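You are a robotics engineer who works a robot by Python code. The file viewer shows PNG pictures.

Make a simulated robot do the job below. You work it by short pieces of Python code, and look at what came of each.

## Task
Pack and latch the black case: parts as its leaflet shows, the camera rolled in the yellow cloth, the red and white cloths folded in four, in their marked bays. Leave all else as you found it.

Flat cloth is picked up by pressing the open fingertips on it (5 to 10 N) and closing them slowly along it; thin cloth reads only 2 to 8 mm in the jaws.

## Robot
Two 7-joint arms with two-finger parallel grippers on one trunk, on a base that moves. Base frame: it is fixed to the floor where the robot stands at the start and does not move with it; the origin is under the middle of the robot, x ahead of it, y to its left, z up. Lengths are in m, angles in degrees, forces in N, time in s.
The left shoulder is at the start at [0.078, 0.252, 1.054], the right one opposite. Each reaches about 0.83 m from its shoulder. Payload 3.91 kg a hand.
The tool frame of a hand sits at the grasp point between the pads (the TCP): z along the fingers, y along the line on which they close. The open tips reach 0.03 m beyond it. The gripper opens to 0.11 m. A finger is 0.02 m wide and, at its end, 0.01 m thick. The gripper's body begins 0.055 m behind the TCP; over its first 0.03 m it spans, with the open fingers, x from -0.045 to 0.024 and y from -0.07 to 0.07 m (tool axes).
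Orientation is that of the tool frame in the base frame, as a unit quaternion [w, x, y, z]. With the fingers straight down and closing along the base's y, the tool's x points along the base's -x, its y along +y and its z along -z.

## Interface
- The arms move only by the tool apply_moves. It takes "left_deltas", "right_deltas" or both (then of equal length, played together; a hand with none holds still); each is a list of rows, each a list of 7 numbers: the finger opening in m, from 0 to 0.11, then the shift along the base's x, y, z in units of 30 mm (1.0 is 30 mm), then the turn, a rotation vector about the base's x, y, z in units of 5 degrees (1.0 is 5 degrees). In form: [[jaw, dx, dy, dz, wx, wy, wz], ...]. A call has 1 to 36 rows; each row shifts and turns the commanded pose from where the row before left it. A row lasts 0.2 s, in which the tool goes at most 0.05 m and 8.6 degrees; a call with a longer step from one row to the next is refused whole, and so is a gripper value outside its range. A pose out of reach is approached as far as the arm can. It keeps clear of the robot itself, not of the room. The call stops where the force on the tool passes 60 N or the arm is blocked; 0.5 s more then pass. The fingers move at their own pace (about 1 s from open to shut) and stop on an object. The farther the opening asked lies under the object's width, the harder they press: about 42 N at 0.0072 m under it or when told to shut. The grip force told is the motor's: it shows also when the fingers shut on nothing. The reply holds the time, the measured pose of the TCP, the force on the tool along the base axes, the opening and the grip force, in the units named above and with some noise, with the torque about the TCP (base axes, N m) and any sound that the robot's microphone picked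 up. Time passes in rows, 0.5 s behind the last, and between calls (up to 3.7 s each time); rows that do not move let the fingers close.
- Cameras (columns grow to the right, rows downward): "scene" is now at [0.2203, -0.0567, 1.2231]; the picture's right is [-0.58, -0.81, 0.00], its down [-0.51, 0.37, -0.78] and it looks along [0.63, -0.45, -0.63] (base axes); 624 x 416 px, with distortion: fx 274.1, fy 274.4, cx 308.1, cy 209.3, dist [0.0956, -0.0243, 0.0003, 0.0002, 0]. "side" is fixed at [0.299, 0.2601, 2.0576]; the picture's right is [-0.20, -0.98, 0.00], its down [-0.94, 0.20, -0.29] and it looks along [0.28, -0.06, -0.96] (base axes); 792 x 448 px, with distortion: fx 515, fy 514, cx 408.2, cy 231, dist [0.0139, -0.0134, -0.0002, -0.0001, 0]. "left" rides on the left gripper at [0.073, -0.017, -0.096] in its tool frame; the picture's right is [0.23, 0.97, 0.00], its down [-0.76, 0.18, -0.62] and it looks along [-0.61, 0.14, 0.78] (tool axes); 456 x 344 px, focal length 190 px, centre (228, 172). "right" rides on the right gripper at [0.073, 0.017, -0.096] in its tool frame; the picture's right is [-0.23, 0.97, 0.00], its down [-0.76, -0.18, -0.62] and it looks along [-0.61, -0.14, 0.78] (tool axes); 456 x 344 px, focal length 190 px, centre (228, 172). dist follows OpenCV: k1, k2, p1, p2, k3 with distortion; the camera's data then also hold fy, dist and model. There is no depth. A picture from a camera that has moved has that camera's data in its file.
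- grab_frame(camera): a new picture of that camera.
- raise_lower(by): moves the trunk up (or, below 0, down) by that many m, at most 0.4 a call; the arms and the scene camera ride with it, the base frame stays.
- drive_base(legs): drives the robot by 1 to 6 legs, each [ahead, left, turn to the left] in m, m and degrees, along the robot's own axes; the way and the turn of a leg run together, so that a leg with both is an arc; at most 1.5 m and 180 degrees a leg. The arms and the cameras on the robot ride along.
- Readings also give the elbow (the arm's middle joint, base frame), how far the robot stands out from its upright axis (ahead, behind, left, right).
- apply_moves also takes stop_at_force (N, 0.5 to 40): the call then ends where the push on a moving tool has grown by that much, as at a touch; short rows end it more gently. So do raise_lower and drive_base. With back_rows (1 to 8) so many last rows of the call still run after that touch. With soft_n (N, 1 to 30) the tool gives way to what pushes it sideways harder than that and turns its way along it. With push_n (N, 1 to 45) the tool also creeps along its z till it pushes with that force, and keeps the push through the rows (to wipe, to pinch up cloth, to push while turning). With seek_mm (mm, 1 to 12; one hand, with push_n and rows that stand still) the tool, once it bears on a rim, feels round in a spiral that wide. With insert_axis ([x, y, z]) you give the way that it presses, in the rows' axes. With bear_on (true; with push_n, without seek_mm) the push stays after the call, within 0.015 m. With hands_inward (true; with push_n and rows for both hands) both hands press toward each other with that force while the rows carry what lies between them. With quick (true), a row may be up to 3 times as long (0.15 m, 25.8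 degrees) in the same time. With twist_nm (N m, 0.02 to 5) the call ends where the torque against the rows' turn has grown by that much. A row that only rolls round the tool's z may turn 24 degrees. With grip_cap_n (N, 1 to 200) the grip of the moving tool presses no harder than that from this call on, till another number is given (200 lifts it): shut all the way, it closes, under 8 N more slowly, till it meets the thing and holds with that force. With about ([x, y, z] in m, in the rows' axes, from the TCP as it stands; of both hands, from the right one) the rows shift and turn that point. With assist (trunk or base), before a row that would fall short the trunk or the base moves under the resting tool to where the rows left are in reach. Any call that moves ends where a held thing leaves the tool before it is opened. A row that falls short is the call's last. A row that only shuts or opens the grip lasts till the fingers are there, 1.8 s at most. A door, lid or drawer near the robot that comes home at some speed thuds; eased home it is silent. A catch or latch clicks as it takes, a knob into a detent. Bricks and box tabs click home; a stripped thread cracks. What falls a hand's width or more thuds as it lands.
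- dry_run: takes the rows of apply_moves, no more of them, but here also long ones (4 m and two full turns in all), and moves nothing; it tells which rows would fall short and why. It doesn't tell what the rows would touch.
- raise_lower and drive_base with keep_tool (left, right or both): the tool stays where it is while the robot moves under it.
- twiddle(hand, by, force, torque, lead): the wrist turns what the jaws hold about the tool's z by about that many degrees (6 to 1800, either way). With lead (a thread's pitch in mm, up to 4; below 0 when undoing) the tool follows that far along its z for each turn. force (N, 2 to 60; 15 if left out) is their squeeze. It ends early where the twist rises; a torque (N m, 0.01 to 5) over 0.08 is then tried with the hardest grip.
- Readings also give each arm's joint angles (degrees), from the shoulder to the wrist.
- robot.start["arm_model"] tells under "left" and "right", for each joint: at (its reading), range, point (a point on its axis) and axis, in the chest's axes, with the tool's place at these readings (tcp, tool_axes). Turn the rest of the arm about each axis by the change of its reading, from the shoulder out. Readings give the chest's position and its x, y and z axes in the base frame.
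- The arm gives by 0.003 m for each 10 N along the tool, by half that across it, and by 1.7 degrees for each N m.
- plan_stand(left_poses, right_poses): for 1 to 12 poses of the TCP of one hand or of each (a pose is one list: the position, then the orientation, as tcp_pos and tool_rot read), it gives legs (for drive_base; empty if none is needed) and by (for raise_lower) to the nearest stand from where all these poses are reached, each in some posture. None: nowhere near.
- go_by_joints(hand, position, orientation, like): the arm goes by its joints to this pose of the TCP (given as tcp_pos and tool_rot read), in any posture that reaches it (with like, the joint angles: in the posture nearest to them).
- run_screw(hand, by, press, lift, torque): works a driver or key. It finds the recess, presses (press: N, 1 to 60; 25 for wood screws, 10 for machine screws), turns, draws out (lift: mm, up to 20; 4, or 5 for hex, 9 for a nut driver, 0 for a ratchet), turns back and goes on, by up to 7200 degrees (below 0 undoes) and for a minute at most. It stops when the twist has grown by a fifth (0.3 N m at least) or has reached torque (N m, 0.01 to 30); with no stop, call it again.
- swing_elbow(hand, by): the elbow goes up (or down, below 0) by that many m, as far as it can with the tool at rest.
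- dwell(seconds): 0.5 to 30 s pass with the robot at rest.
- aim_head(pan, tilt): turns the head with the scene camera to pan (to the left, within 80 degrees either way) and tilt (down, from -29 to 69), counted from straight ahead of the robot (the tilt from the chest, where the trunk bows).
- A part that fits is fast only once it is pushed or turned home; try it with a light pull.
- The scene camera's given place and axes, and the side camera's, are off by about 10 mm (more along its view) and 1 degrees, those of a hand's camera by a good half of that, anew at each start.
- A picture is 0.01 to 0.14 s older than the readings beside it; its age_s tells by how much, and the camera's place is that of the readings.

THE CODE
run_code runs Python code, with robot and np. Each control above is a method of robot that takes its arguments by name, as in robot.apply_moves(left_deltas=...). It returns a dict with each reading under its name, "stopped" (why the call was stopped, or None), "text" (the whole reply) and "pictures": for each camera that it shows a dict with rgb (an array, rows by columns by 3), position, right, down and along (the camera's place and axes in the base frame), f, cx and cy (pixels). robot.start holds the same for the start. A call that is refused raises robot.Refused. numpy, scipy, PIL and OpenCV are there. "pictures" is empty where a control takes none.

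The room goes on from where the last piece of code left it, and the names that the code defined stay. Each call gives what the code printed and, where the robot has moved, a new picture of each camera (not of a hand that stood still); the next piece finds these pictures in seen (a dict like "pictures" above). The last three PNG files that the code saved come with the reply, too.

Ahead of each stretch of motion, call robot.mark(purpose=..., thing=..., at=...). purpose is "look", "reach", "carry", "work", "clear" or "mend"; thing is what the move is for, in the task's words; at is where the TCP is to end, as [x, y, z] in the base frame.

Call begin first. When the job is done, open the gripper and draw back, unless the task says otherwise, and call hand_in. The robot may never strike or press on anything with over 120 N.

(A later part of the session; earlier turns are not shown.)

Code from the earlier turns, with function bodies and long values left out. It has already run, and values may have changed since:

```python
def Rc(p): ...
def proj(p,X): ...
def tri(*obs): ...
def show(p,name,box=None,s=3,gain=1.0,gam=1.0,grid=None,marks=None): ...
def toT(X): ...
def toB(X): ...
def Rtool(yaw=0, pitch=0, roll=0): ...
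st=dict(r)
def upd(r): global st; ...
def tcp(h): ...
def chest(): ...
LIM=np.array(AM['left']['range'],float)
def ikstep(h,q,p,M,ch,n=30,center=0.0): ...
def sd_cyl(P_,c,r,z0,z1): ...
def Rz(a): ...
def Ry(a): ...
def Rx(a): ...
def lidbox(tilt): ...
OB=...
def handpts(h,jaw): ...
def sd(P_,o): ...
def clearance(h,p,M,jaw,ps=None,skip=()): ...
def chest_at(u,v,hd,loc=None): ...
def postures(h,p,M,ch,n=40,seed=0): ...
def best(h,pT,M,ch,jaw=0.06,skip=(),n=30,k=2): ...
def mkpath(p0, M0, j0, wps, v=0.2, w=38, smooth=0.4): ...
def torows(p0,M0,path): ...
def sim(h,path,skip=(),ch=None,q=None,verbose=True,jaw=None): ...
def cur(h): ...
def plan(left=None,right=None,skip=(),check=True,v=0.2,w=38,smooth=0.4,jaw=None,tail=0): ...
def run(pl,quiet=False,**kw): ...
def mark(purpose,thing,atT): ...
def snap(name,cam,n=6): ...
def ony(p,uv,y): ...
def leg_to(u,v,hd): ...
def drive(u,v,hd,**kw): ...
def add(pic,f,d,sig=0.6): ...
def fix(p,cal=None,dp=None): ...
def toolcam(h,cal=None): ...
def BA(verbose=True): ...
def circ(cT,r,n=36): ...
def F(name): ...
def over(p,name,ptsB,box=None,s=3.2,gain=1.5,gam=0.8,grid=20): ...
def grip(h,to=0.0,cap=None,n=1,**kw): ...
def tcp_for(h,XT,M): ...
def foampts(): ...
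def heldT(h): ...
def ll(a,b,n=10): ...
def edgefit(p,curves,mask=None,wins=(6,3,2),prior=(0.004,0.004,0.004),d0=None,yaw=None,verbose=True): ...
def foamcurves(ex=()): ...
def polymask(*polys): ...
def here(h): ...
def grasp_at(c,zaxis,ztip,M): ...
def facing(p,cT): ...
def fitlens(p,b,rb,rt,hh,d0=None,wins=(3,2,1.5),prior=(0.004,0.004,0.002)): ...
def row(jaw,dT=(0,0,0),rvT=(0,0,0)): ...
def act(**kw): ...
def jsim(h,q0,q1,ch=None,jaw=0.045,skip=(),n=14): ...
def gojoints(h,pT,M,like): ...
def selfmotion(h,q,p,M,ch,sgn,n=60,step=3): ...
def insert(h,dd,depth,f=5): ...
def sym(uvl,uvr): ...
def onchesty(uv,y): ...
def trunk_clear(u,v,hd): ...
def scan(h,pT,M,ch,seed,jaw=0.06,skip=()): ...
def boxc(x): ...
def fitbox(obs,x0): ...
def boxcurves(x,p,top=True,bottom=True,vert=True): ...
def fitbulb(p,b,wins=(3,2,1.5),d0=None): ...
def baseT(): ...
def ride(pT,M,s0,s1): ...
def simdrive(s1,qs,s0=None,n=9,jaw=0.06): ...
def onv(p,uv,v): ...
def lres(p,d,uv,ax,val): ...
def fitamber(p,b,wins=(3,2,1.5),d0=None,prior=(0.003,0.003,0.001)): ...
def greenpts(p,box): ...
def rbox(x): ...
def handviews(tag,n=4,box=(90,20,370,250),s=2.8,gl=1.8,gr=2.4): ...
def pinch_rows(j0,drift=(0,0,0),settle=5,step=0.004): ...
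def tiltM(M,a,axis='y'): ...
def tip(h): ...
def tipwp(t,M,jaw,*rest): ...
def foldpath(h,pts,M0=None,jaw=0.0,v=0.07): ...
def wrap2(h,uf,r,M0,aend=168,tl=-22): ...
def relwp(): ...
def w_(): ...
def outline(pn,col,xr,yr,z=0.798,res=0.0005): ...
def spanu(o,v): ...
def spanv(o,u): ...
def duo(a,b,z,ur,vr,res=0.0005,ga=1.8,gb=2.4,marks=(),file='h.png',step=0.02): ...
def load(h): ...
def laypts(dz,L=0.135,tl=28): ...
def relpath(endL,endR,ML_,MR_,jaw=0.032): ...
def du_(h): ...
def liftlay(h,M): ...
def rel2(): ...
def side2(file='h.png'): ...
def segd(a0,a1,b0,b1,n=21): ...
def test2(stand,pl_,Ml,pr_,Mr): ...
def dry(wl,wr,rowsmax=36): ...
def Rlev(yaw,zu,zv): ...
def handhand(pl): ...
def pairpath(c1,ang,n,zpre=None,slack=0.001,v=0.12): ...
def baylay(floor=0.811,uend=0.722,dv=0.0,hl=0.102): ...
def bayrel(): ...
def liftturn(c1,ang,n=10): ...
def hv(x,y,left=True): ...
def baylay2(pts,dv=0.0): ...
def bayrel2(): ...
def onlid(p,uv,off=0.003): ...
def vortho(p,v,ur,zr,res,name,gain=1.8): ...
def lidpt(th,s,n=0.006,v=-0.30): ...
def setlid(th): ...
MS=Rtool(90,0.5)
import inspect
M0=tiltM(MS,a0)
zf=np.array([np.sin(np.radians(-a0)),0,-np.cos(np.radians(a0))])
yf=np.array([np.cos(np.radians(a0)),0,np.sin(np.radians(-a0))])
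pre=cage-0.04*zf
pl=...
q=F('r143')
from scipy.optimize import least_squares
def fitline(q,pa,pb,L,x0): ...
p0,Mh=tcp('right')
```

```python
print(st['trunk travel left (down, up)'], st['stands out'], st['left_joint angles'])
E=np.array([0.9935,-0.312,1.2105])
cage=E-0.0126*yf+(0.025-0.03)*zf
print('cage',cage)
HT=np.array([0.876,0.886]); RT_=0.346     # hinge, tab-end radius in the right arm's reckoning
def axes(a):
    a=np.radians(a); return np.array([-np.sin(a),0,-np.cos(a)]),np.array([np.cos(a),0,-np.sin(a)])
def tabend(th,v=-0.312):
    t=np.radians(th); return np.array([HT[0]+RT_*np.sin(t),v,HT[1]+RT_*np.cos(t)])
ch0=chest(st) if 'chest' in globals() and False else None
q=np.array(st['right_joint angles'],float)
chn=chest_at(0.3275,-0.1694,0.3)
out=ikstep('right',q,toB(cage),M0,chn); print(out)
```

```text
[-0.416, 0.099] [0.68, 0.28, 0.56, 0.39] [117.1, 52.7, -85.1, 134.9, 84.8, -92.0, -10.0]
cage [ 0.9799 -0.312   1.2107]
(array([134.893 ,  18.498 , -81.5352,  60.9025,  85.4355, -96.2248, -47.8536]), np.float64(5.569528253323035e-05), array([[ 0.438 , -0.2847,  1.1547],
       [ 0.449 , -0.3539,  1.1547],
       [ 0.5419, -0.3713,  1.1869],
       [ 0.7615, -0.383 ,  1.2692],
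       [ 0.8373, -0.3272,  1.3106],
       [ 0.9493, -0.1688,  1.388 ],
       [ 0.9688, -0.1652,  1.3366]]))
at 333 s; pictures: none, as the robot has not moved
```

```python
def lidtcp(th,a,j,d,v=-0.312):
    z_,y_=axes(a); t=np.radians(th)
    c=tabend(th,v)+0.002*np.array([np.cos(t),0,-np.sin(t)])   # underside edge of tab end (n=0.002)
    return c+(j/2)*y_-(0.03-d)*z_
print(lidtcp(-90,-65,0.02,0.018), tabend(19)+0.005*np.array([0.9455,0,-0.3256]))
DU=0.245
ch1=chest_at(0.3275-DU,-0.1694,0.3)
q0=out[0]
p1=cage-np.array([DU,0,0])
def marg(h,q): 
    L=LIM[h] if isinstance(LIM,dict) else LIM
    L=np.array(L); return np.minimum(q-L[:,0],L[:,1]-q)
q=q0.copy()
for th,a in [(-27,-21),(-35,-28),(-45,-36),(-55,-44),(-65,-52),(-75,-58),(-83,-62),(-90,-65)]:
    p=lidtcp(th,a,0.02,0.019)
    q,e,pts=ikstep('right',q,toB(p),tiltM(MS,a),ch1,n=60)
    print(th,a,p.round(3),'err %.4f'%e,q.round(),'marg',marg('right',q).min().round(),'elbow',toT(pts[3]).round(2),'wrist',toT(pts[5]).round(2))
qend=q.copy()
PV=np.array([0.555,0.854])
def latchpt(phi,L=0.047,off=0.011):
    f=np.radians(phi); return PV+off*np.array([-np.cos(f),-np.sin(f)])+L*np.array([-np.sin(f),np.cos(f)])
def latchtcp(phi,a,v,L=0.047,gap=0.0):
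    z_,y_=axes(a); c=latchpt(phi,L,0.011+gap)
    return np.array([c[0],v,c[1]])-0.009*y_-0.029*z_
for a in (-45,-35):
  q=qend.copy()
  for phi in (80,60,40,20,0):
    p=latchtcp(phi,a,-0.436,gap=0.012 if phi==80 else 0)
    q,e,pts=ikstep('right',q,toB(p),tiltM(MS,a),ch1,n=80)
    print('R',a,phi,p.round(3),'err %.4f'%e,q.round(),'marg',marg('right',q).min().round(),'elbow',toT(pts[3]).round(2))
ML=Rtool(-90,0); print(np.round(tiltM(ML,-45),2))
q=np.array(st['left_joint angles'],float)
for phi in (80,60,40,20,0):
    p=latchtcp(phi,-45,-0.163,gap=0.012 if phi==80 else 0)
    q,e,pts=ikstep('left',q,toB(p),tiltM(ML,-45),ch1,n=120)
    print('L',phi,p.round(3),'err %.4f'%e,q.round(),'marg',marg('left',q).min().round(),'elbow',toT(pts[3]).round(2))
```

```text
[ 0.5234 -0.312   0.9021] [ 0.9934 -0.312   1.2115]
-27 -21 [ 0.726 -0.312  1.209] err 0.0000 [135.  20. -81.  64.  86. -97. -46.] marg 18.0 elbow [ 0.45 -0.5   1.27] wrist [ 0.66 -0.31  1.39]
-35 -28 [ 0.683 -0.312  1.185] err 0.0000 [133.  30. -82.  88.  82. -93. -32.] marg 22.0 elbow [ 0.43 -0.56  1.25] wrist [ 0.59 -0.31  1.35]
-45 -36 [ 0.634 -0.312  1.147] err 0.0000 [131.  37. -84. 109.  73. -89. -19.] marg 26.0 elbow [ 0.42 -0.6   1.24] wrist [ 0.52 -0.31  1.3 ]
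-55 -44 [ 0.593 -0.312  1.101] err 0.0000 [128.  41. -88. 126.  60. -88.  -5.] marg 18.0 elbow [ 0.41 -0.62  1.21] wrist [ 0.46 -0.31  1.24]
-65 -52 [ 0.561 -0.312  1.049] err 0.0000 [122.  43. -95. 138.  42. -91.   6.] marg 6.0 elbow [ 0.41 -0.62  1.19] wrist [ 0.41 -0.31  1.17]
-75 -58 [ 0.538 -0.312  0.992] err 0.0288 [ 116.   38. -105.  138.   24.  -94.   14.] marg 6.0 elbow [ 0.42 -0.6   1.15] wrist [ 0.4  -0.3   1.09]
-83 -62 [ 0.528 -0.312  0.944] err 0.0000 [ 110.   39. -114.  141.    6.  -97.   20.] marg 3.0 elbow [ 0.42 -0.61  1.12] wrist [ 0.36 -0.31  1.03]
-90 -65 [ 0.524 -0.312  0.902] err 0.0001 [ 104.   37. -120.  137.   -5.  -98.   23.] marg 7.0 elbow [ 0.42 -0.6   1.09] wrist [ 0.35 -0.31  0.98]
R -45 80 [ 0.478 -0.436  0.854] err 0.0318 [ 100.   66. -118.  137.    5.  -67.    9.] marg 7.0 elbow [ 0.3  -0.71  1.1 ]
R -45 60 [ 0.482 -0.436  0.882] err 0.0489 [  94.   68. -104.  137.   13.  -67.    0.] marg 7.0 elbow [ 0.28 -0.72  1.09]
R -45 40 [ 0.489 -0.436  0.897] err 0.0520 [ 89.  69. -94. 137.  19. -68.  -5.] marg 7.0 elbow [ 0.28 -0.72  1.09]
R -45 20 [ 0.502 -0.436  0.909] err 0.0466 [ 87.  68. -87. 137.  23. -70.  -9.] marg 7.0 elbow [ 0.28 -0.72  1.09]
R -45 0 [ 0.517 -0.436  0.915] err 0.0337 [ 87.  68. -84. 137.  25. -71. -11.] marg 7.0 elbow [ 0.28 -0.72  1.09]
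R -35 80 [ 0.481 -0.436  0.858] err 0.0000 [ 115.   66. -125.  142.   23.  -68.    6.] marg 2.0 elbow [ 0.3  -0.71  1.14]
R -35 60 [ 0.485 -0.436  0.887] err 0.0121 [ 118.   67. -121.  142.   31.  -68.    1.] marg 2.0 elbow [ 0.3  -0.71  1.15]
R -35 40 [ 0.492 -0.436  0.902] err 0.0112 [ 119.   67. -118.  142.   35.  -68.   -1.] marg 2.0 elbow [ 0.3  -0.72  1.15]
R -35 20 [ 0.505 -0.436  0.913] err 0.0000 [ 121.   68. -117.  142.   37.  -69.   -3.] marg 2.0 elbow [ 0.3  -0.72  1.16]
R -35 0 [ 0.52  -0.436  0.92 ] err 0.0000 [ 122.   66. -116.  139.   40.  -68.   -4.] marg 5.0 elbow [ 0.3  -0.71  1.16]
[[-0.15  0.7   0.7 ]
 [ 0.99  0.11  0.11]
 [-0.    0.71 -0.71]]
L 80 [ 0.478 -0.163  0.854] err 0.0000 [  99.   10. -111.  123.   25. -102.   28.] marg 13.0 elbow [0.46 0.11 1.06]
L 60 [ 0.482 -0.163  0.882] err 0.0000 [ 102.   10. -107.  125.   28. -103.   26.] marg 12.0 elbow [0.47 0.12 1.07]
L 40 [ 0.489 -0.163  0.897] err 0.0000 [ 104.   11. -105.  125.   30. -103.   25.] marg 12.0 elbow [0.47 0.12 1.08]
L 20 [ 0.502 -0.163  0.909] err 0.0000 [ 105.   12. -104.  124.   32. -102.   23.] marg 13.0 elbow [0.47 0.12 1.09]
L 0 [ 0.517 -0.163  0.915] err 0.0000 [ 106.   13. -103.  123.   33. -100.   21.] marg 15.0 elbow [0.47 0.13 1.1 ]
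at 333 s; pictures: none, as the robot has not moved
```

```python
from scipy.spatial.transform import Rotation as R
def yawM(M,deg): return R.from_euler('z',deg,degrees=True).as_matrix()@M
def latchpose(h,phi,a,v,yaw=0,L=0.047,gap=0.0):
    M=yawM(tiltM(MS if h=='right' else ML,a),yaw)
    zT=toT(M[:,2]); yT=toT(M[:,1]); 
    if yT[2]<0: yT=-yT
    c=latchpt(phi,L,0.011+gap)
    return np.array([c[0],v,c[1]])-0.009*yT-0.029*zT, M
VT=-0.295
ARC=[(-27,-21),(-35,-26),(-45,-32),(-55,-38),(-65,-44),(-75,-50),(-83,-55),(-90,-60)]
q=q0.copy()
for th,a in ARC:
    p=lidtcp(th,a,0.024,0.019,VT)
    q,e,pts=ikstep('right',q,toB(p),tiltM(MS,a),ch1,n=60)
    print(th,a,p.round(3),'err %.4f'%e,q.round(),'marg',marg('right',q).min().round())
qend=q.copy()
for a,yaw in ((-45,30),(-45,-30),(-40,25),(-40,-25),(-55,30)):
  q=qend.copy(); print(a,yaw)
  for phi in (80,40,0):
    p,M=latchpose('right',phi,a,-0.436,yaw,gap=0.012 if phi==80 else 0)
    for it in range(3): q,e,pts=ikstep('right',q,toB(p),M,ch1,n=60)
    print('   R',phi,p.round(3),'err %.4f'%e,q.round(),'marg',marg('right',q).min().round(),'elbow',toT(pts[3]).round(2))
print(LIM)
```

```text
-27 -21 [ 0.728 -0.295  1.21 ] err 0.0000 [135.  17. -81.  62.  86. -96. -45.] marg 19.0
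-35 -26 [ 0.685 -0.295  1.186] err 0.0000 [133.  26. -82.  84.  83. -94. -33.] marg 21.0
-45 -32 [ 0.637 -0.295  1.148] err 0.0000 [131.  33. -83. 105.  77. -91. -20.] marg 24.0
-55 -38 [ 0.596 -0.295  1.102] err 0.0003 [128.  38. -87. 121.  67. -89.  -7.] marg 23.0
-65 -44 [ 0.564 -0.295  1.05 ] err 0.0000 [124.  39. -93. 132.  53. -90.   4.] marg 12.0
-75 -50 [ 0.542 -0.295  0.994] err 0.0000 [ 117.   38. -101.  139.   35.  -93.   13.] marg 5.0
-83 -55 [ 0.531 -0.295  0.946] err 0.0001 [ 111.   36. -109.  139.   19.  -95.   18.] marg 5.0
-90 -60 [ 0.526 -0.295  0.904] err 0.0001 [ 105.   34. -116.  136.    4.  -97.   22.] marg 8.0
-45 30
   R 80 [ 0.482 -0.45   0.854] err 0.0000 [ 128.   79. -143.  136.   11.  -31.  -20.] marg 4.0 elbow [ 0.23 -0.74  1.15]
   R 40 [ 0.493 -0.45   0.897] err 0.0002 [ 138.   82. -143.  139.   29.  -33.  -34.] marg 4.0 elbow [ 0.21 -0.75  1.16]
   R 0 [ 0.521 -0.45   0.915] err 0.0000 [ 141.   79. -142.  136.   37.  -32.  -37.] marg 5.0 elbow [ 0.23 -0.74  1.17]
-45 -30
   R 80 [ 0.481 -0.423  0.854] err 0.0000 [  97.   50. -111.  139.   19. -104.   34.] marg 5.0 elbow [ 0.37 -0.65  1.07]
   R 40 [ 0.493 -0.423  0.897] err 0.0000 [ 102.   51. -106.  141.   26. -105.   31.] marg 3.0 elbow [ 0.37 -0.66  1.09]
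   R 0 [ 0.521 -0.423  0.915] err 0.0000 [ 105.   51. -103.  138.   31. -103.   28.] marg 6.0 elbow [ 0.37 -0.66  1.11]
-40 25
   R 80 [ 0.482 -0.447  0.856] err 0.0003 [ 128.   76. -141.  138.   19.  -39.  -19.] marg 6.0 elbow [ 0.25 -0.74  1.15]
   R 40 [ 0.493 -0.447  0.899] err 0.0001 [ 139.   78. -143.  140.   33.  -41.  -28.] marg 4.0 elbow [ 0.23 -0.74  1.17]
   R 0 [ 0.521 -0.447  0.917] err 0.0000 [ 143.   74. -141.  137.   41.  -40.  -31.] marg 6.0 elbow [ 0.25 -0.73  1.18]
-40 -25
   R 80 [ 0.481 -0.425  0.856] err 0.0000 [ 100.   54. -111.  140.   23.  -95.   29.] marg 4.0 elbow [ 0.35 -0.67  1.09]
   R 40 [ 0.493 -0.425  0.899] err 0.0134 [ 107.   54. -108.  140.   32.  -96.   26.] marg 4.0 elbow [ 0.36 -0.67  1.11]
   R 0 [ 0.521 -0.425  0.917] err 0.0000 [ 110.   55. -105.  138.   36.  -94.   23.] marg 6.0 elbow [ 0.36 -0.67  1.13]
-55 30
   R 80 [ 0.48  -0.451  0.849] err 0.0003 [ 121.   81. -143.  135.  -22.  -28.    5.] marg 4.0 elbow [ 0.22 -0.74  1.14]
   R 40 [ 0.491 -0.451  0.892] err 0.0000 [ 131.   85. -144.  138.    0.  -26.  -14.] marg 3.0 elbow [ 0.19 -0.75  1.14]
   R 0 [ 0.519 -0.451  0.91 ] err 0.0000 [ 136.   82. -143.  136.    9.  -25.  -18.] marg 4.0 elbow [ 0.21 -0.75  1.15]
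[[ -66.  170.]
 [ -23.  147.]
 [-147.  147.]
 [   2.  144.]
 [-164.  164.]
 [-115.  115.]
 [-172.  172.]]
at 333 s; pictures: none, as the robot has not moved
```

```python
DZ=np.array([0,0,0.09])
q,e,pts=ikstep('right',np.array(st['right_joint angles'],float),toB(cage-DZ),M0,chn,n=80); print(q.round(),e)
VT=-0.315
for th,a in [(-27,-21),(-35,-28),(-45,-36),(-55,-44),(-65,-51),(-75,-57),(-83,-61),(-90,-64)]:
    p=lidtcp(th,a,0.024,0.019,VT)
    q,e,pts=ikstep('right',q,toB(p-DZ),tiltM(MS,a),ch1,n=60)
    print(th,a,p.round(3),'err %.4f'%e,q.round(),'marg',marg('right',q).min().round())
qend=q.copy()
for a,yaw in ((-45,0),):
  q=qend.copy(); print(a,yaw)
  for phi in (80,40,0):
    p,M=latchpose('right',phi,a,-0.436,yaw,gap=0.012 if phi==80 else 0)
    for it in range(3): q,e,pts=ikstep('right',q,toB(p-DZ),M,ch1,n=60)
    print('   R',phi,p.round(3),'err %.4f'%e,q.round(),'marg',marg('right',q).min().round(),'elbow',(toT(pts[3])+DZ).round(2))
q=np.array(st['left_joint angles'],float)
for phi in (80,40,0):
    p,M=latchpose('left',phi,-45,-0.163,-10,gap=0.012 if phi==80 else 0)
    for it in range(3): q,e,pts=ikstep('left',q,toB(p-DZ),M,ch1,n=60)
    print('   L',phi,p.round(3),'err %.4f'%e,q.round(),'marg',marg('left',q).min().round(),'elbow',(toT(pts[3])+DZ).round(2))
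```

```text
[127.  23. -84.  72.  82. -89. -42.] 2.1296914983710466e-05
-27 -21 [ 0.728 -0.315  1.21 ] err 0.0001 [127.  25. -84.  75.  82. -89. -40.] marg 26.0
-35 -28 [ 0.685 -0.315  1.186] err 0.0000 [125.  33. -86.  95.  75. -86. -28.] marg 29.0
-45 -36 [ 0.636 -0.315  1.148] err 0.0000 [123.  39. -89. 114.  63. -83. -14.] marg 30.0
-55 -44 [ 0.595 -0.315  1.102] err 0.0000 [118.  42. -95. 128.  46. -84.  -1.] marg 16.0
-65 -51 [ 0.562 -0.315  1.05 ] err 0.0000 [ 111.   42. -102.  135.   26.  -88.    9.] marg 9.0
-75 -57 [ 0.54  -0.315  0.994] err 0.0000 [ 103.   41. -111.  136.    7.  -91.   16.] marg 8.0
-83 -61 [ 0.529 -0.315  0.946] err 0.0001 [  96.   38. -116.  132.   -7.  -92.   20.] marg 12.0
-90 -64 [ 0.525 -0.315  0.904] err 0.0001 [  91.   36. -120.  125.  -16.  -92.   24.] marg 19.0
-45 0
   R 80 [ 0.478 -0.436  0.854] err 0.0000 [  96.   59. -128.  130.   -9.  -68.   22.] marg 14.0 elbow [ 0.32 -0.69  1.16]
   R 40 [ 0.489 -0.436  0.897] err 0.0001 [ 102.   62. -127.  135.   -2.  -68.   17.] marg 9.0 elbow [ 0.31 -0.7   1.19]
   R 0 [ 0.517 -0.436  0.915] err 0.0000 [ 107.   61. -125.  133.    5.  -66.   14.] marg 11.0 elbow [ 0.32 -0.7   1.2 ]
   L 80 [ 0.478 -0.158  0.854] err 0.0001 [  87.   16. -114.  115.    7.  -87.   17.] marg 28.0 elbow [0.43 0.15 1.08]
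   L 40 [ 0.49  -0.158  0.897] err 0.0000 [  92.   17. -111.  120.   12.  -90.   15.] marg 24.0 elbow [0.44 0.15 1.1 ]
   L 0 [ 0.518 -0.158  0.915] err 0.0000 [  95.   18. -108.  118.   16.  -87.   12.] marg 26.0 elbow [0.44 0.16 1.12]
at 333 s; pictures: none, as the robot has not moved
```

```python
mark('reach','lid of the black case',cage)
r=robot.raise_lower(by=0.09,keep_tool='both'); upd(r)
print(r['text'][:400])
print(here('right'),here('left'),st['right_joint angles'],st['left_joint angles'],st['chest position'],st['trunk travel left (down, up)'])
snap('r144','right',4)
q=F('r144'); show(q,'a.png',box=(200,70,270,200),s=8,gain=1.5,grid=10)
```

```text
clock: 335.3
left_tcp_pos: [0.7063, 0.1411, 0.9991]
left_tool_rot: [0.061, 0.659, 0.746, 0.071]
left_ft_force: [-0.1, 0.3, -0.3]
left_ft_torque: [-0.05, -0.02, 0.01]
left_opening: 0.0398
left_grip_force: 0.0
left_joint angles: [96.3, 49.1, -99.5, 123.8, 71.3, -78.7, -14.6]
left_elbow: [0.523, 0.4021, 1.2361]
right_tcp_pos: [1.0081, -0.157, 1.254]
right_tool_rot: [-0.143, 0.747, -0.639, 0.115]
righ
[ 0.9717 -0.3111  1.254 ] [0.72 0.03 1.  ] [116.0, 15.1, -88.4, 52.8, 86.8, -87.7, -52.1] [96.3, 49.1, -99.5, 123.8, 71.3, -78.7, -14.6] [0.3426, -0.1164, 1.2559] [-0.506, 0.009]
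at 335 s; pictures: scene, side, a.png
```

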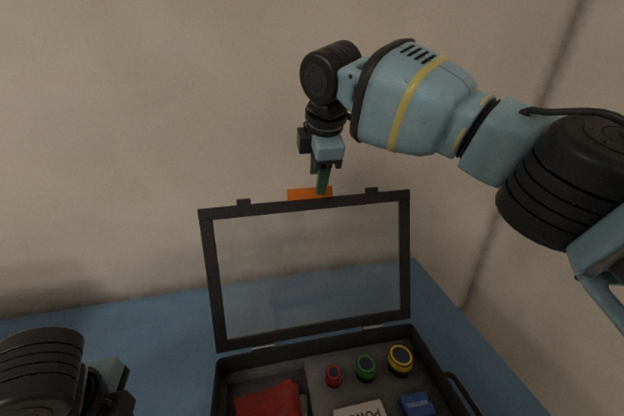

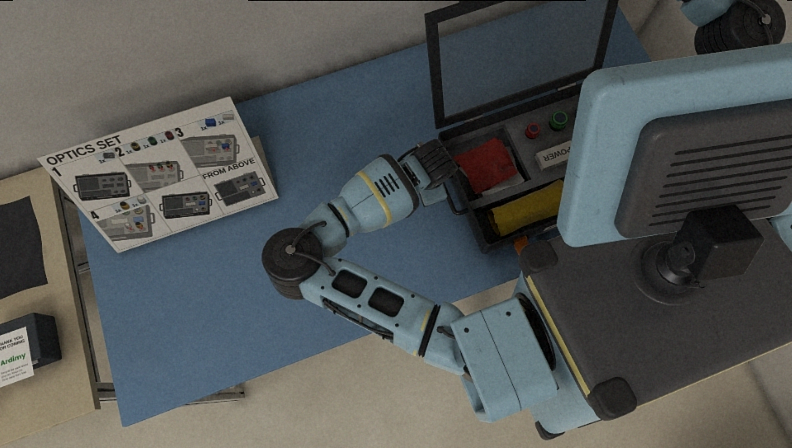

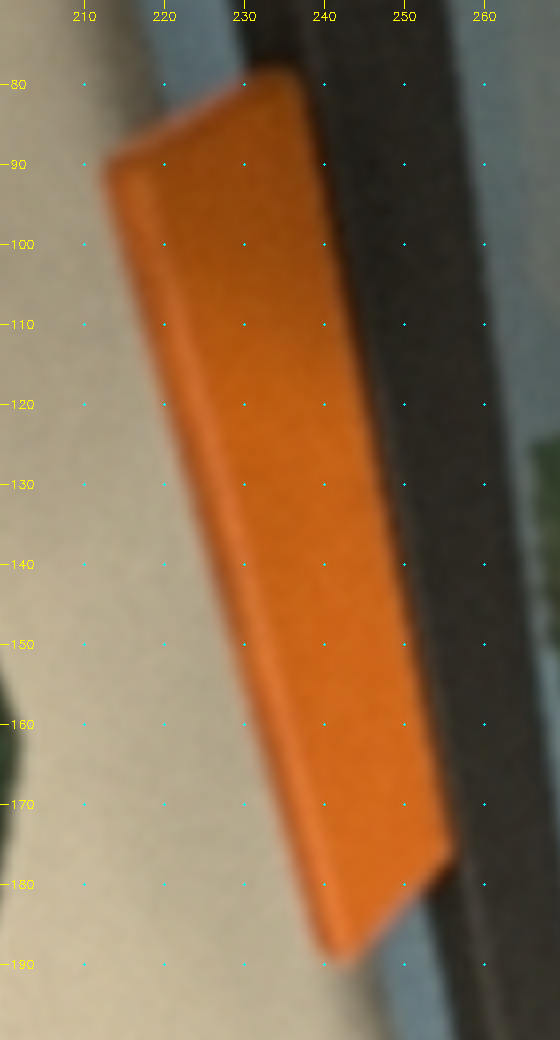

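```python
q=F('r144')
print(fitline(q,np.array([212.7,90.0]),np.array([240.5,189.5]),0.1,[1,-0.35,1.21]))
cage=np.array([0.9795,-0.311,1.2105])
pl=plan(right=[(cage,M0,0.0485,0.08)],skip=())
print(np.round(pl[0]['right_deltas'],3))
mark('reach','lid of the black case',cage)
r=run(pl)
snap('r145','right',3)
show(F('r145'),'a.png',box=(130,40,350,230),s=5,gain=1.5)
```

```text
(array([ 0.9941, -0.3464,  1.21  ]), array([-0.2467,  0.0706,  0.3605, -0.1031]))
right rows 5 ikerr 0.0000 margin 28 q [112.  16. -89.  55.  85. -84. -51.] elbow [ 0.66 -0.48  1.33] 
   clear [(0.001, 'tab', 'finger', 4), (0.014, 'lid', 'finger', 4), (0.195, 'wallB', 'hand', 4), (0.298, 'wB', 'finger', 4)]
dry: every row is in reach
[[ 0.048  0.02   0.003 -0.111 -0.003  0.002  0.001]
 [ 0.048  0.065  0.011 -0.369 -0.009  0.006  0.003]
 [ 0.048  0.087  0.014 -0.491 -0.012  0.008  0.004]
 [ 0.048  0.065  0.011 -0.369 -0.009  0.006  0.003]
 [ 0.048  0.02   0.003 -0.111 -0.003  0.002  0.001]]
t 337.4 stopped: None
  right T [ 0.9789 -0.3114  1.212 ] z [ 0.3586  0.0014 -0.9335] y [-0.9335  0.0001 -0.3586] F [ 0.0214 -0.5095  0.3   ] open 0.0494 grip 0.1 
     q [112.1, 15.9, -88.9, 54.6, 84.3, -84.6, -50.9] elbowT [ 0.6605 -0.481   1.327 ]
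  baseT [ 0.3275 -0.1694] 0.3 chestT [ 0.3203 -0.1679  1.256 ] head [-12.0, 28.0]
  >> right joints allow a turn about the tool's z of: [220.0, -120.0]
at 337 s; pictures: scene, right, side, a.png
```

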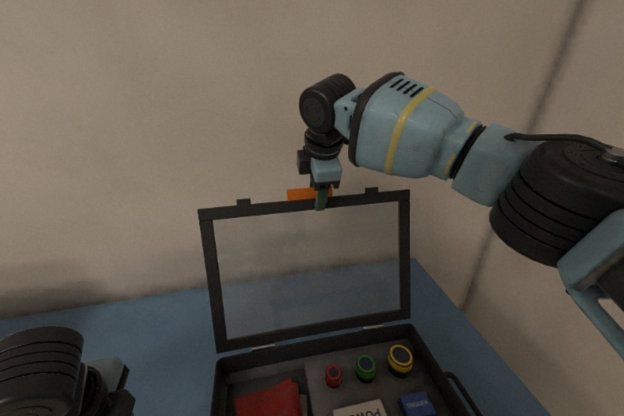

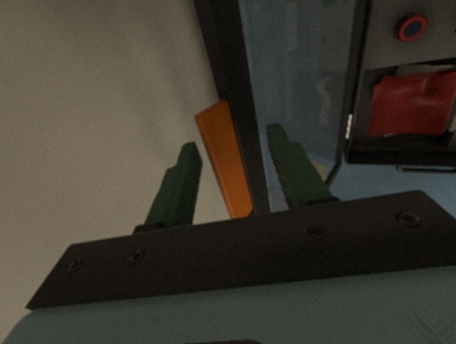

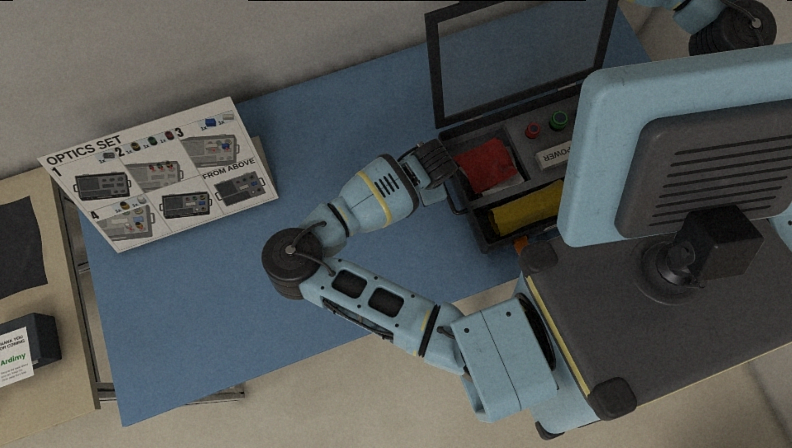

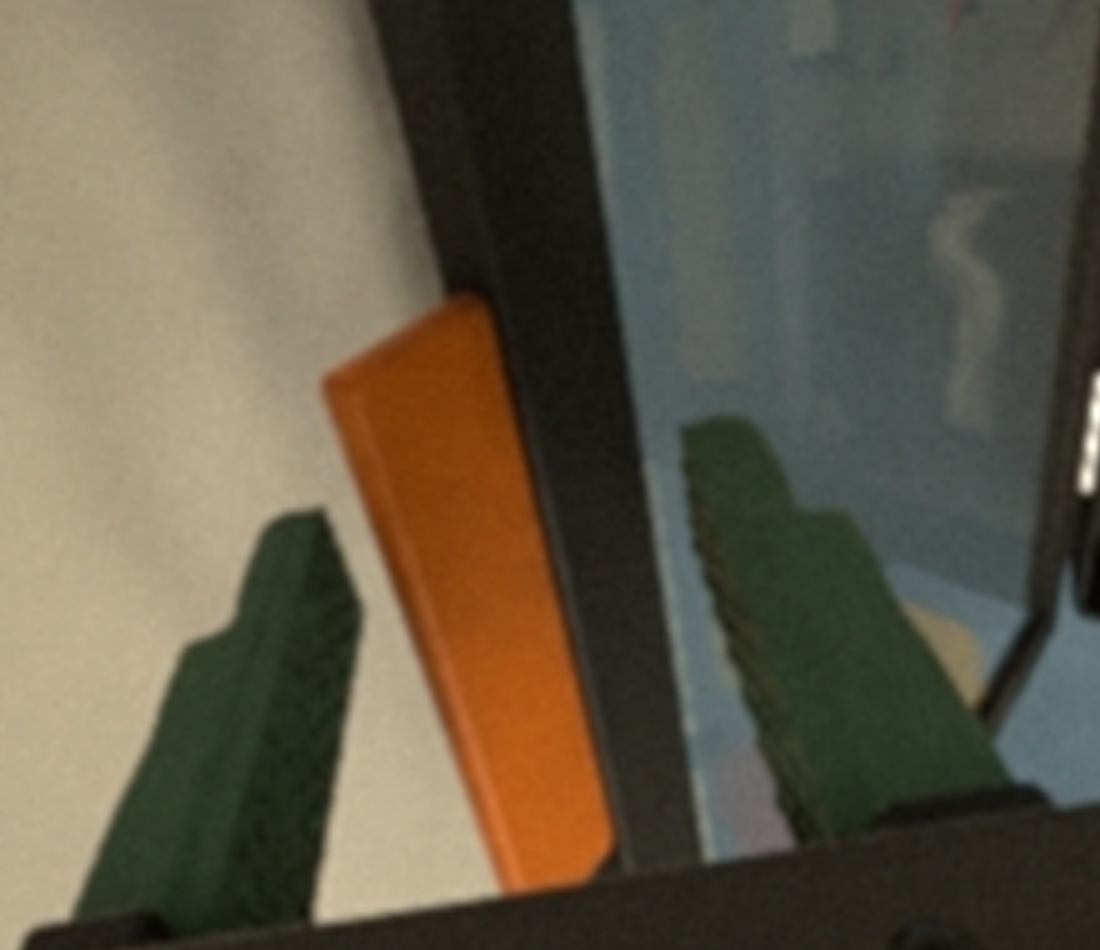

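```python
print(tri((F('r144'),(212.4,89.8)),(F('r145'),(194.0,115.3))))
X=tri((F('r144'),(212.4,89.8)),(F('r145'),(194.0,115.3)))
X=np.array(X[0] if isinstance(X,tuple) else X); print(X,toT(X))
p0,Mh=tcp('right'); print('in tool',Mh.T@(X-p0))
X2=tri((F('r144'),(237.0,78.0)),(F('r145'),(227.6,98.8))); X2=np.array(X2[0] if isinstance(X2,tuple) else X2); print(toT(X2),Mh.T@(X2-p0))
print(st['stands out'])
```

```text
(array([ 1.0392, -0.1863,  1.2033]), [0.0002, 0.0002])
[ 1.0392 -0.1863  1.2033] [ 0.9979 -0.3448  1.2033]
in tool [ 0.0334 -0.0146  0.0149]
[ 0.987  -0.3434  1.1779] [0.032  0.0047 0.0347]
[0.69, 0.28, 0.55, 0.38]
at 337 s; pictures: none, as the robot has not moved
```

```python
snap('s145','scene',8)
q=F('s145')
p0,Mh=tcp('right')
pts=[p0+Mh@np.array([x,0.0247+y,0.03]) for x in (0.01,-0.01) for y in (0,0.01)]
print([np.array(proj(q,P)).round(1) for P in pts])
for z in (1.203,1.21,1.2155):
    print(z,np.array(proj(q,toB(np.array([0.996,-0.345,z])))).round(1),np.array(proj(q,toB(np.array([0.996,-0.245,z])))).round(1))
show(q,'a.png',box=(275,150,355,225),s=12,gain=1.8,grid=5)
show(F('s143'),'b.png',box=(280,105,360,180),s=12,gain=1.8,grid=5)
```

```text
[array([[320.9, 209.9]]), array([[322. , 213.5]]), array([[311.8, 210.8]]), array([[312.7, 214.5]])]
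1.203 [[328.5 191.2]] [[282.9 195.4]]
1.21 [[328.6 188.3]] [[282.7 192.4]]
1.2155 [[328.7 186. ]] [[282.6 190.1]]
at 337 s; pictures: a.png, b.png
```

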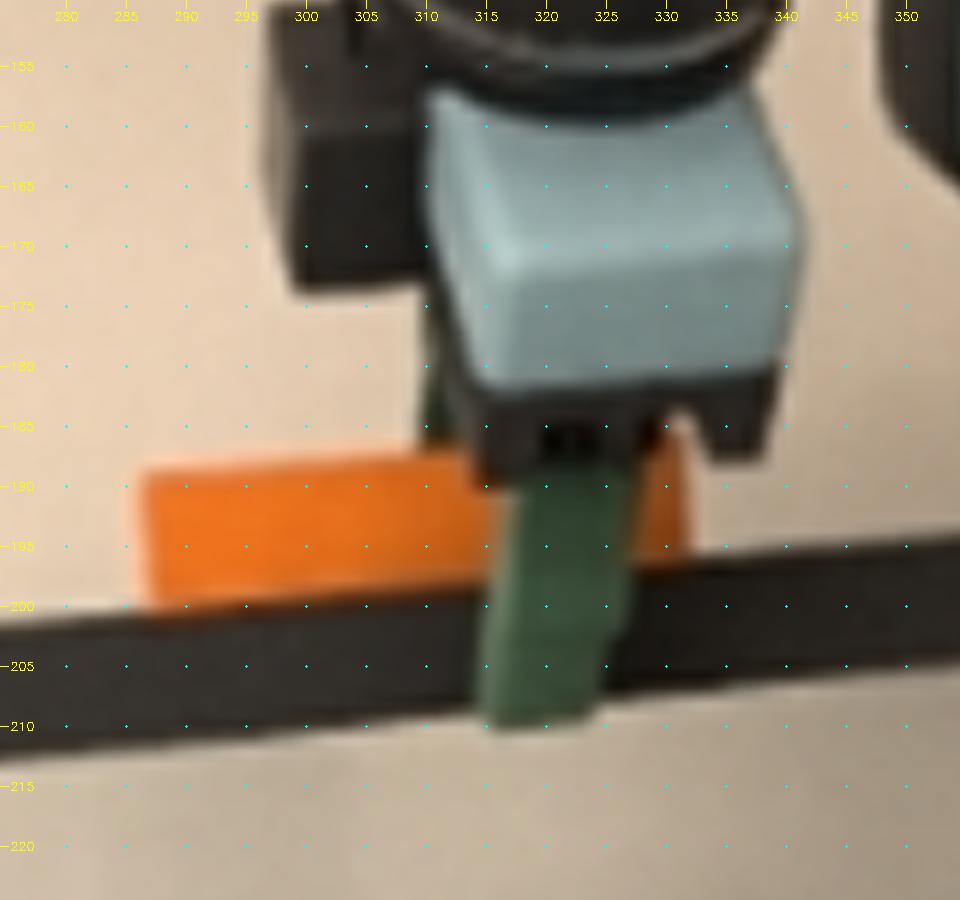

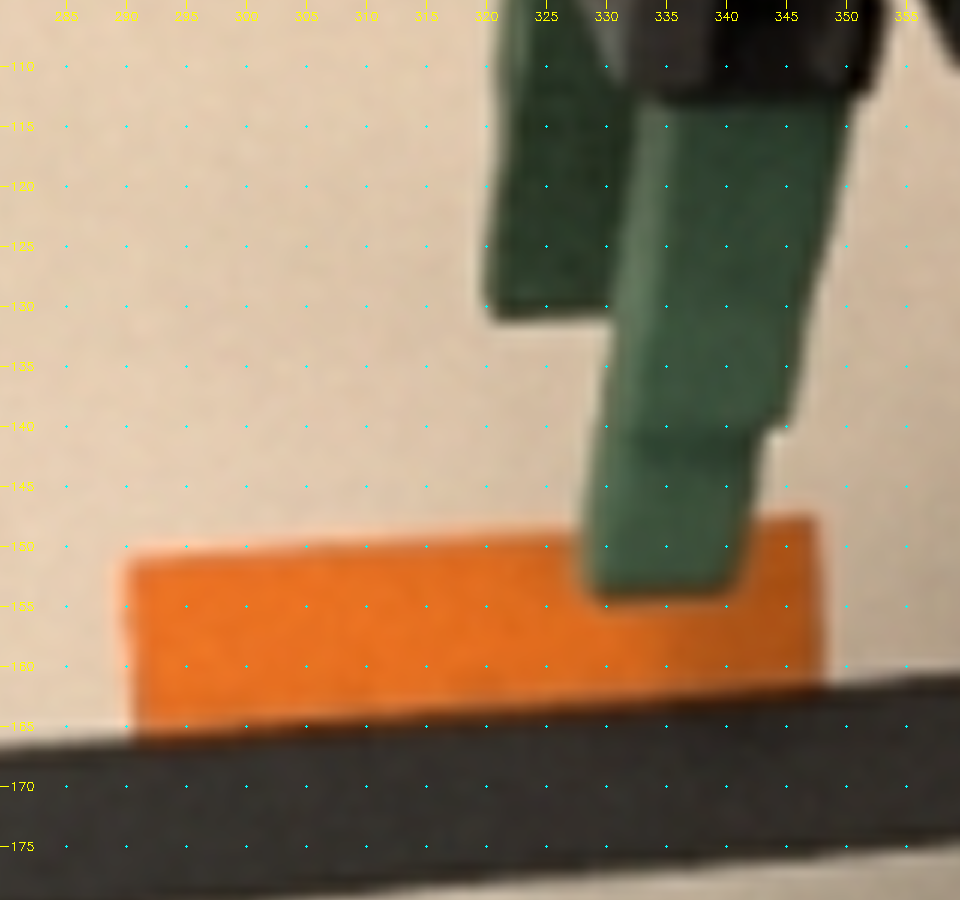

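```python
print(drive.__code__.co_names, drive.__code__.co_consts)
mark('work','lid of the black case',cage-np.array([0.23,0,0]))
r=drive(0.3275-0.23,-0.1694-0.0012,0.3,stop_at_force=12)
print(st['text'][-700:])
snap('r146','right',4)
show(F('r146'),'a.png',s=3,gain=1.5)
```

```text
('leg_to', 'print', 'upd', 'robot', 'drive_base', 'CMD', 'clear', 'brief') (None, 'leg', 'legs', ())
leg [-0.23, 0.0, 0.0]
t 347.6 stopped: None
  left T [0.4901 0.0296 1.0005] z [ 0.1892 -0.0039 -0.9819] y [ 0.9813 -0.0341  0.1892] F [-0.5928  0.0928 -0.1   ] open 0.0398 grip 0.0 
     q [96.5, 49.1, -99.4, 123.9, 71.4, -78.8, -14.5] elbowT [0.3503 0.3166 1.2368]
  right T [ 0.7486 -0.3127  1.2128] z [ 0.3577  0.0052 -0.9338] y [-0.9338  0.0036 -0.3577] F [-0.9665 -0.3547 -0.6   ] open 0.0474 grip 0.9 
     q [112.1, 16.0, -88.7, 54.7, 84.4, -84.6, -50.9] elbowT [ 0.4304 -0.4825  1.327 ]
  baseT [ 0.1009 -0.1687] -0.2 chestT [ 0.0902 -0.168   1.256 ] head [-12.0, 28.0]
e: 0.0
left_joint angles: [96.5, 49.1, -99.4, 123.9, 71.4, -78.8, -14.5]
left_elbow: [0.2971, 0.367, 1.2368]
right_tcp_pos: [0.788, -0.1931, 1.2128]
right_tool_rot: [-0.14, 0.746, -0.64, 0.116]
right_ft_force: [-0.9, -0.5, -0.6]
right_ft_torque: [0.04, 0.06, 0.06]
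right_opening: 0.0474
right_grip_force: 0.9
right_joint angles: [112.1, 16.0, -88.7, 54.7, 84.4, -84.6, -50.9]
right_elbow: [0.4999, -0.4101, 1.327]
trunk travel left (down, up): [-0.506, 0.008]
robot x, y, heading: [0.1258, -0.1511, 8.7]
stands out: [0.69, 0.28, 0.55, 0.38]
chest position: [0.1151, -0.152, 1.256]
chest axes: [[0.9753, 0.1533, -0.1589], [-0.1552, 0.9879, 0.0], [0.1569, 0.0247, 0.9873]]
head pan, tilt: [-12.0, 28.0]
at 348 s; pictures: scene, right, left, side, a.png
```

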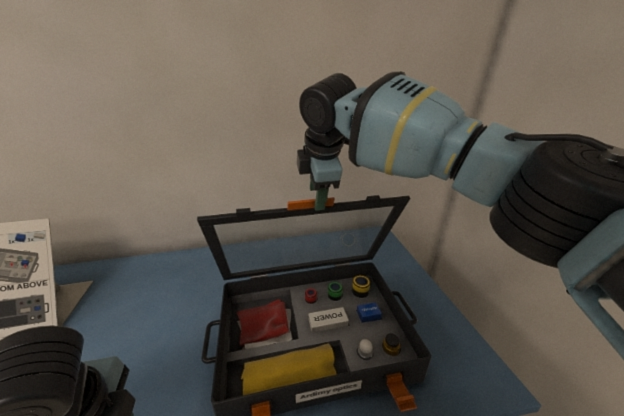

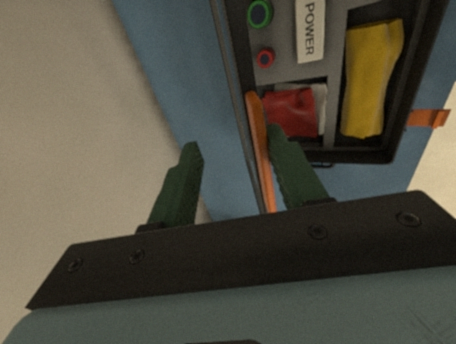

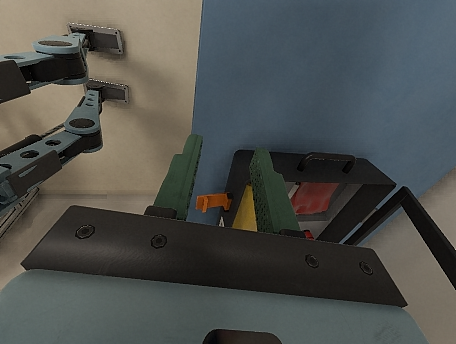

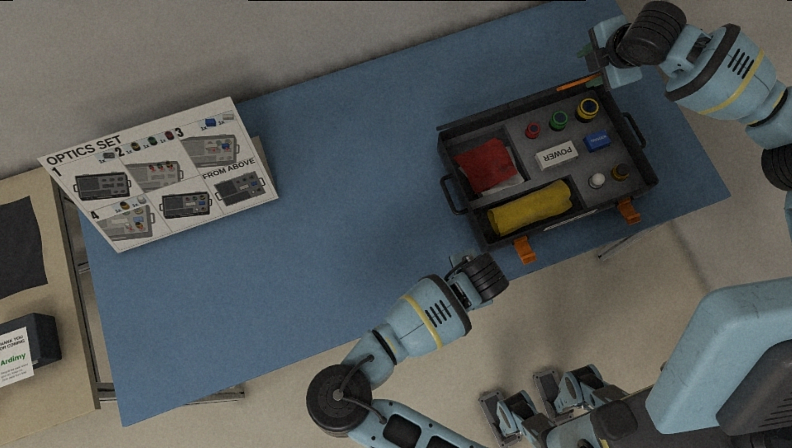

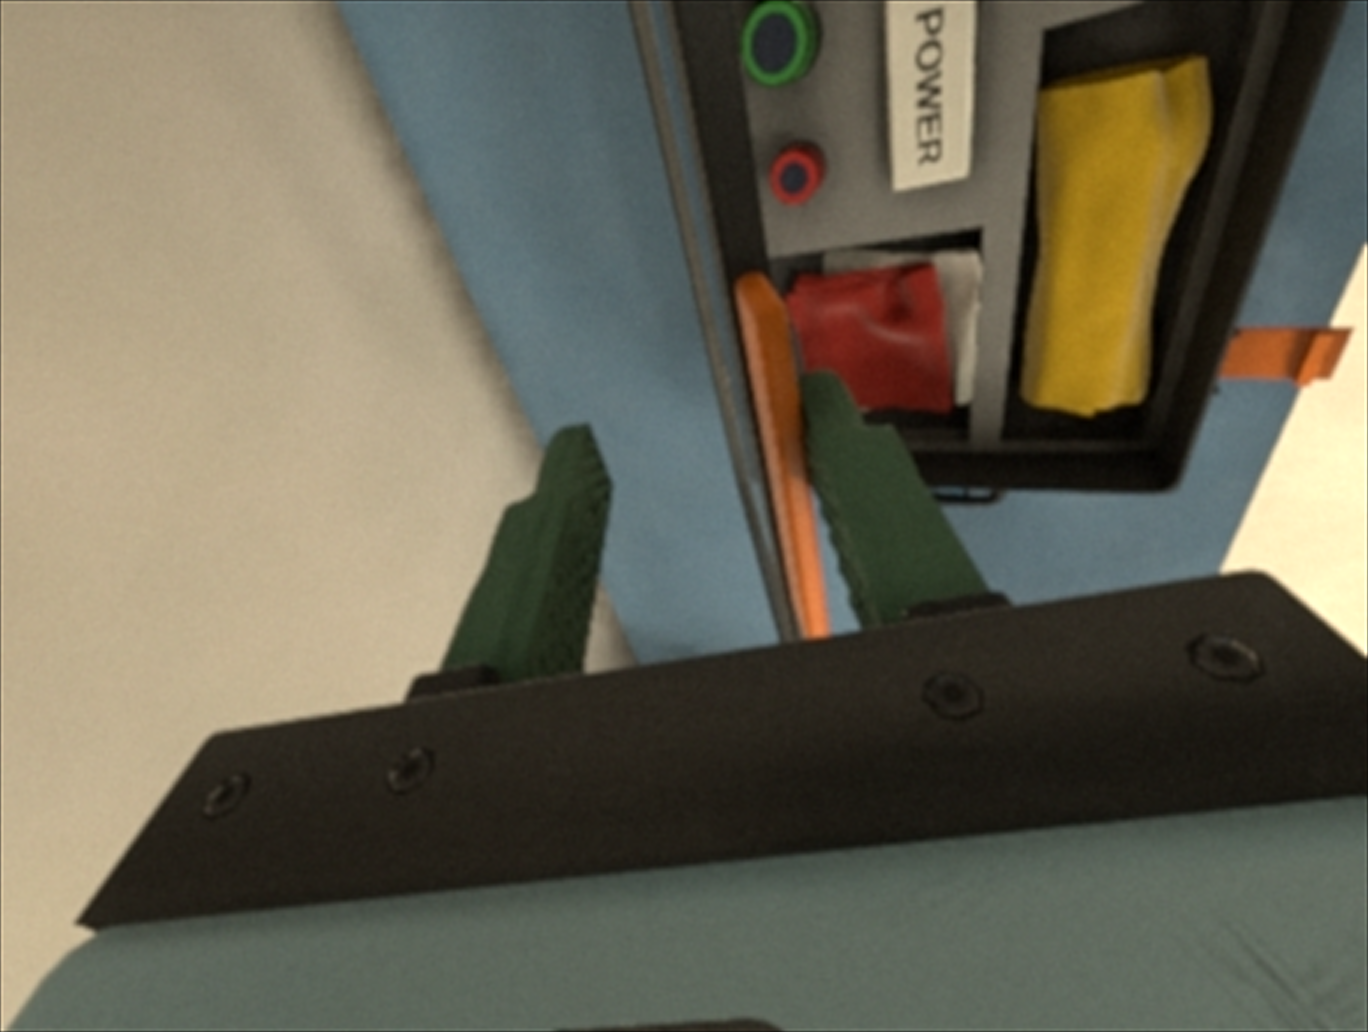

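```python
snap('d146','side',10); snap('s146','scene',8); snap('l146','left',4)
show(F('d146'),'a.png',box=(425,70,675,275),s=5,gain=1.6)
show(F('s146'),'b.png',box=(190,260,440,416),s=5,gain=1.9)
show(F('l146'),'c.png',box=(180,170,260,235),s=12,gain=1.5,grid=5)
```

```text
at 348 s; pictures: a.png, b.png, c.png
```

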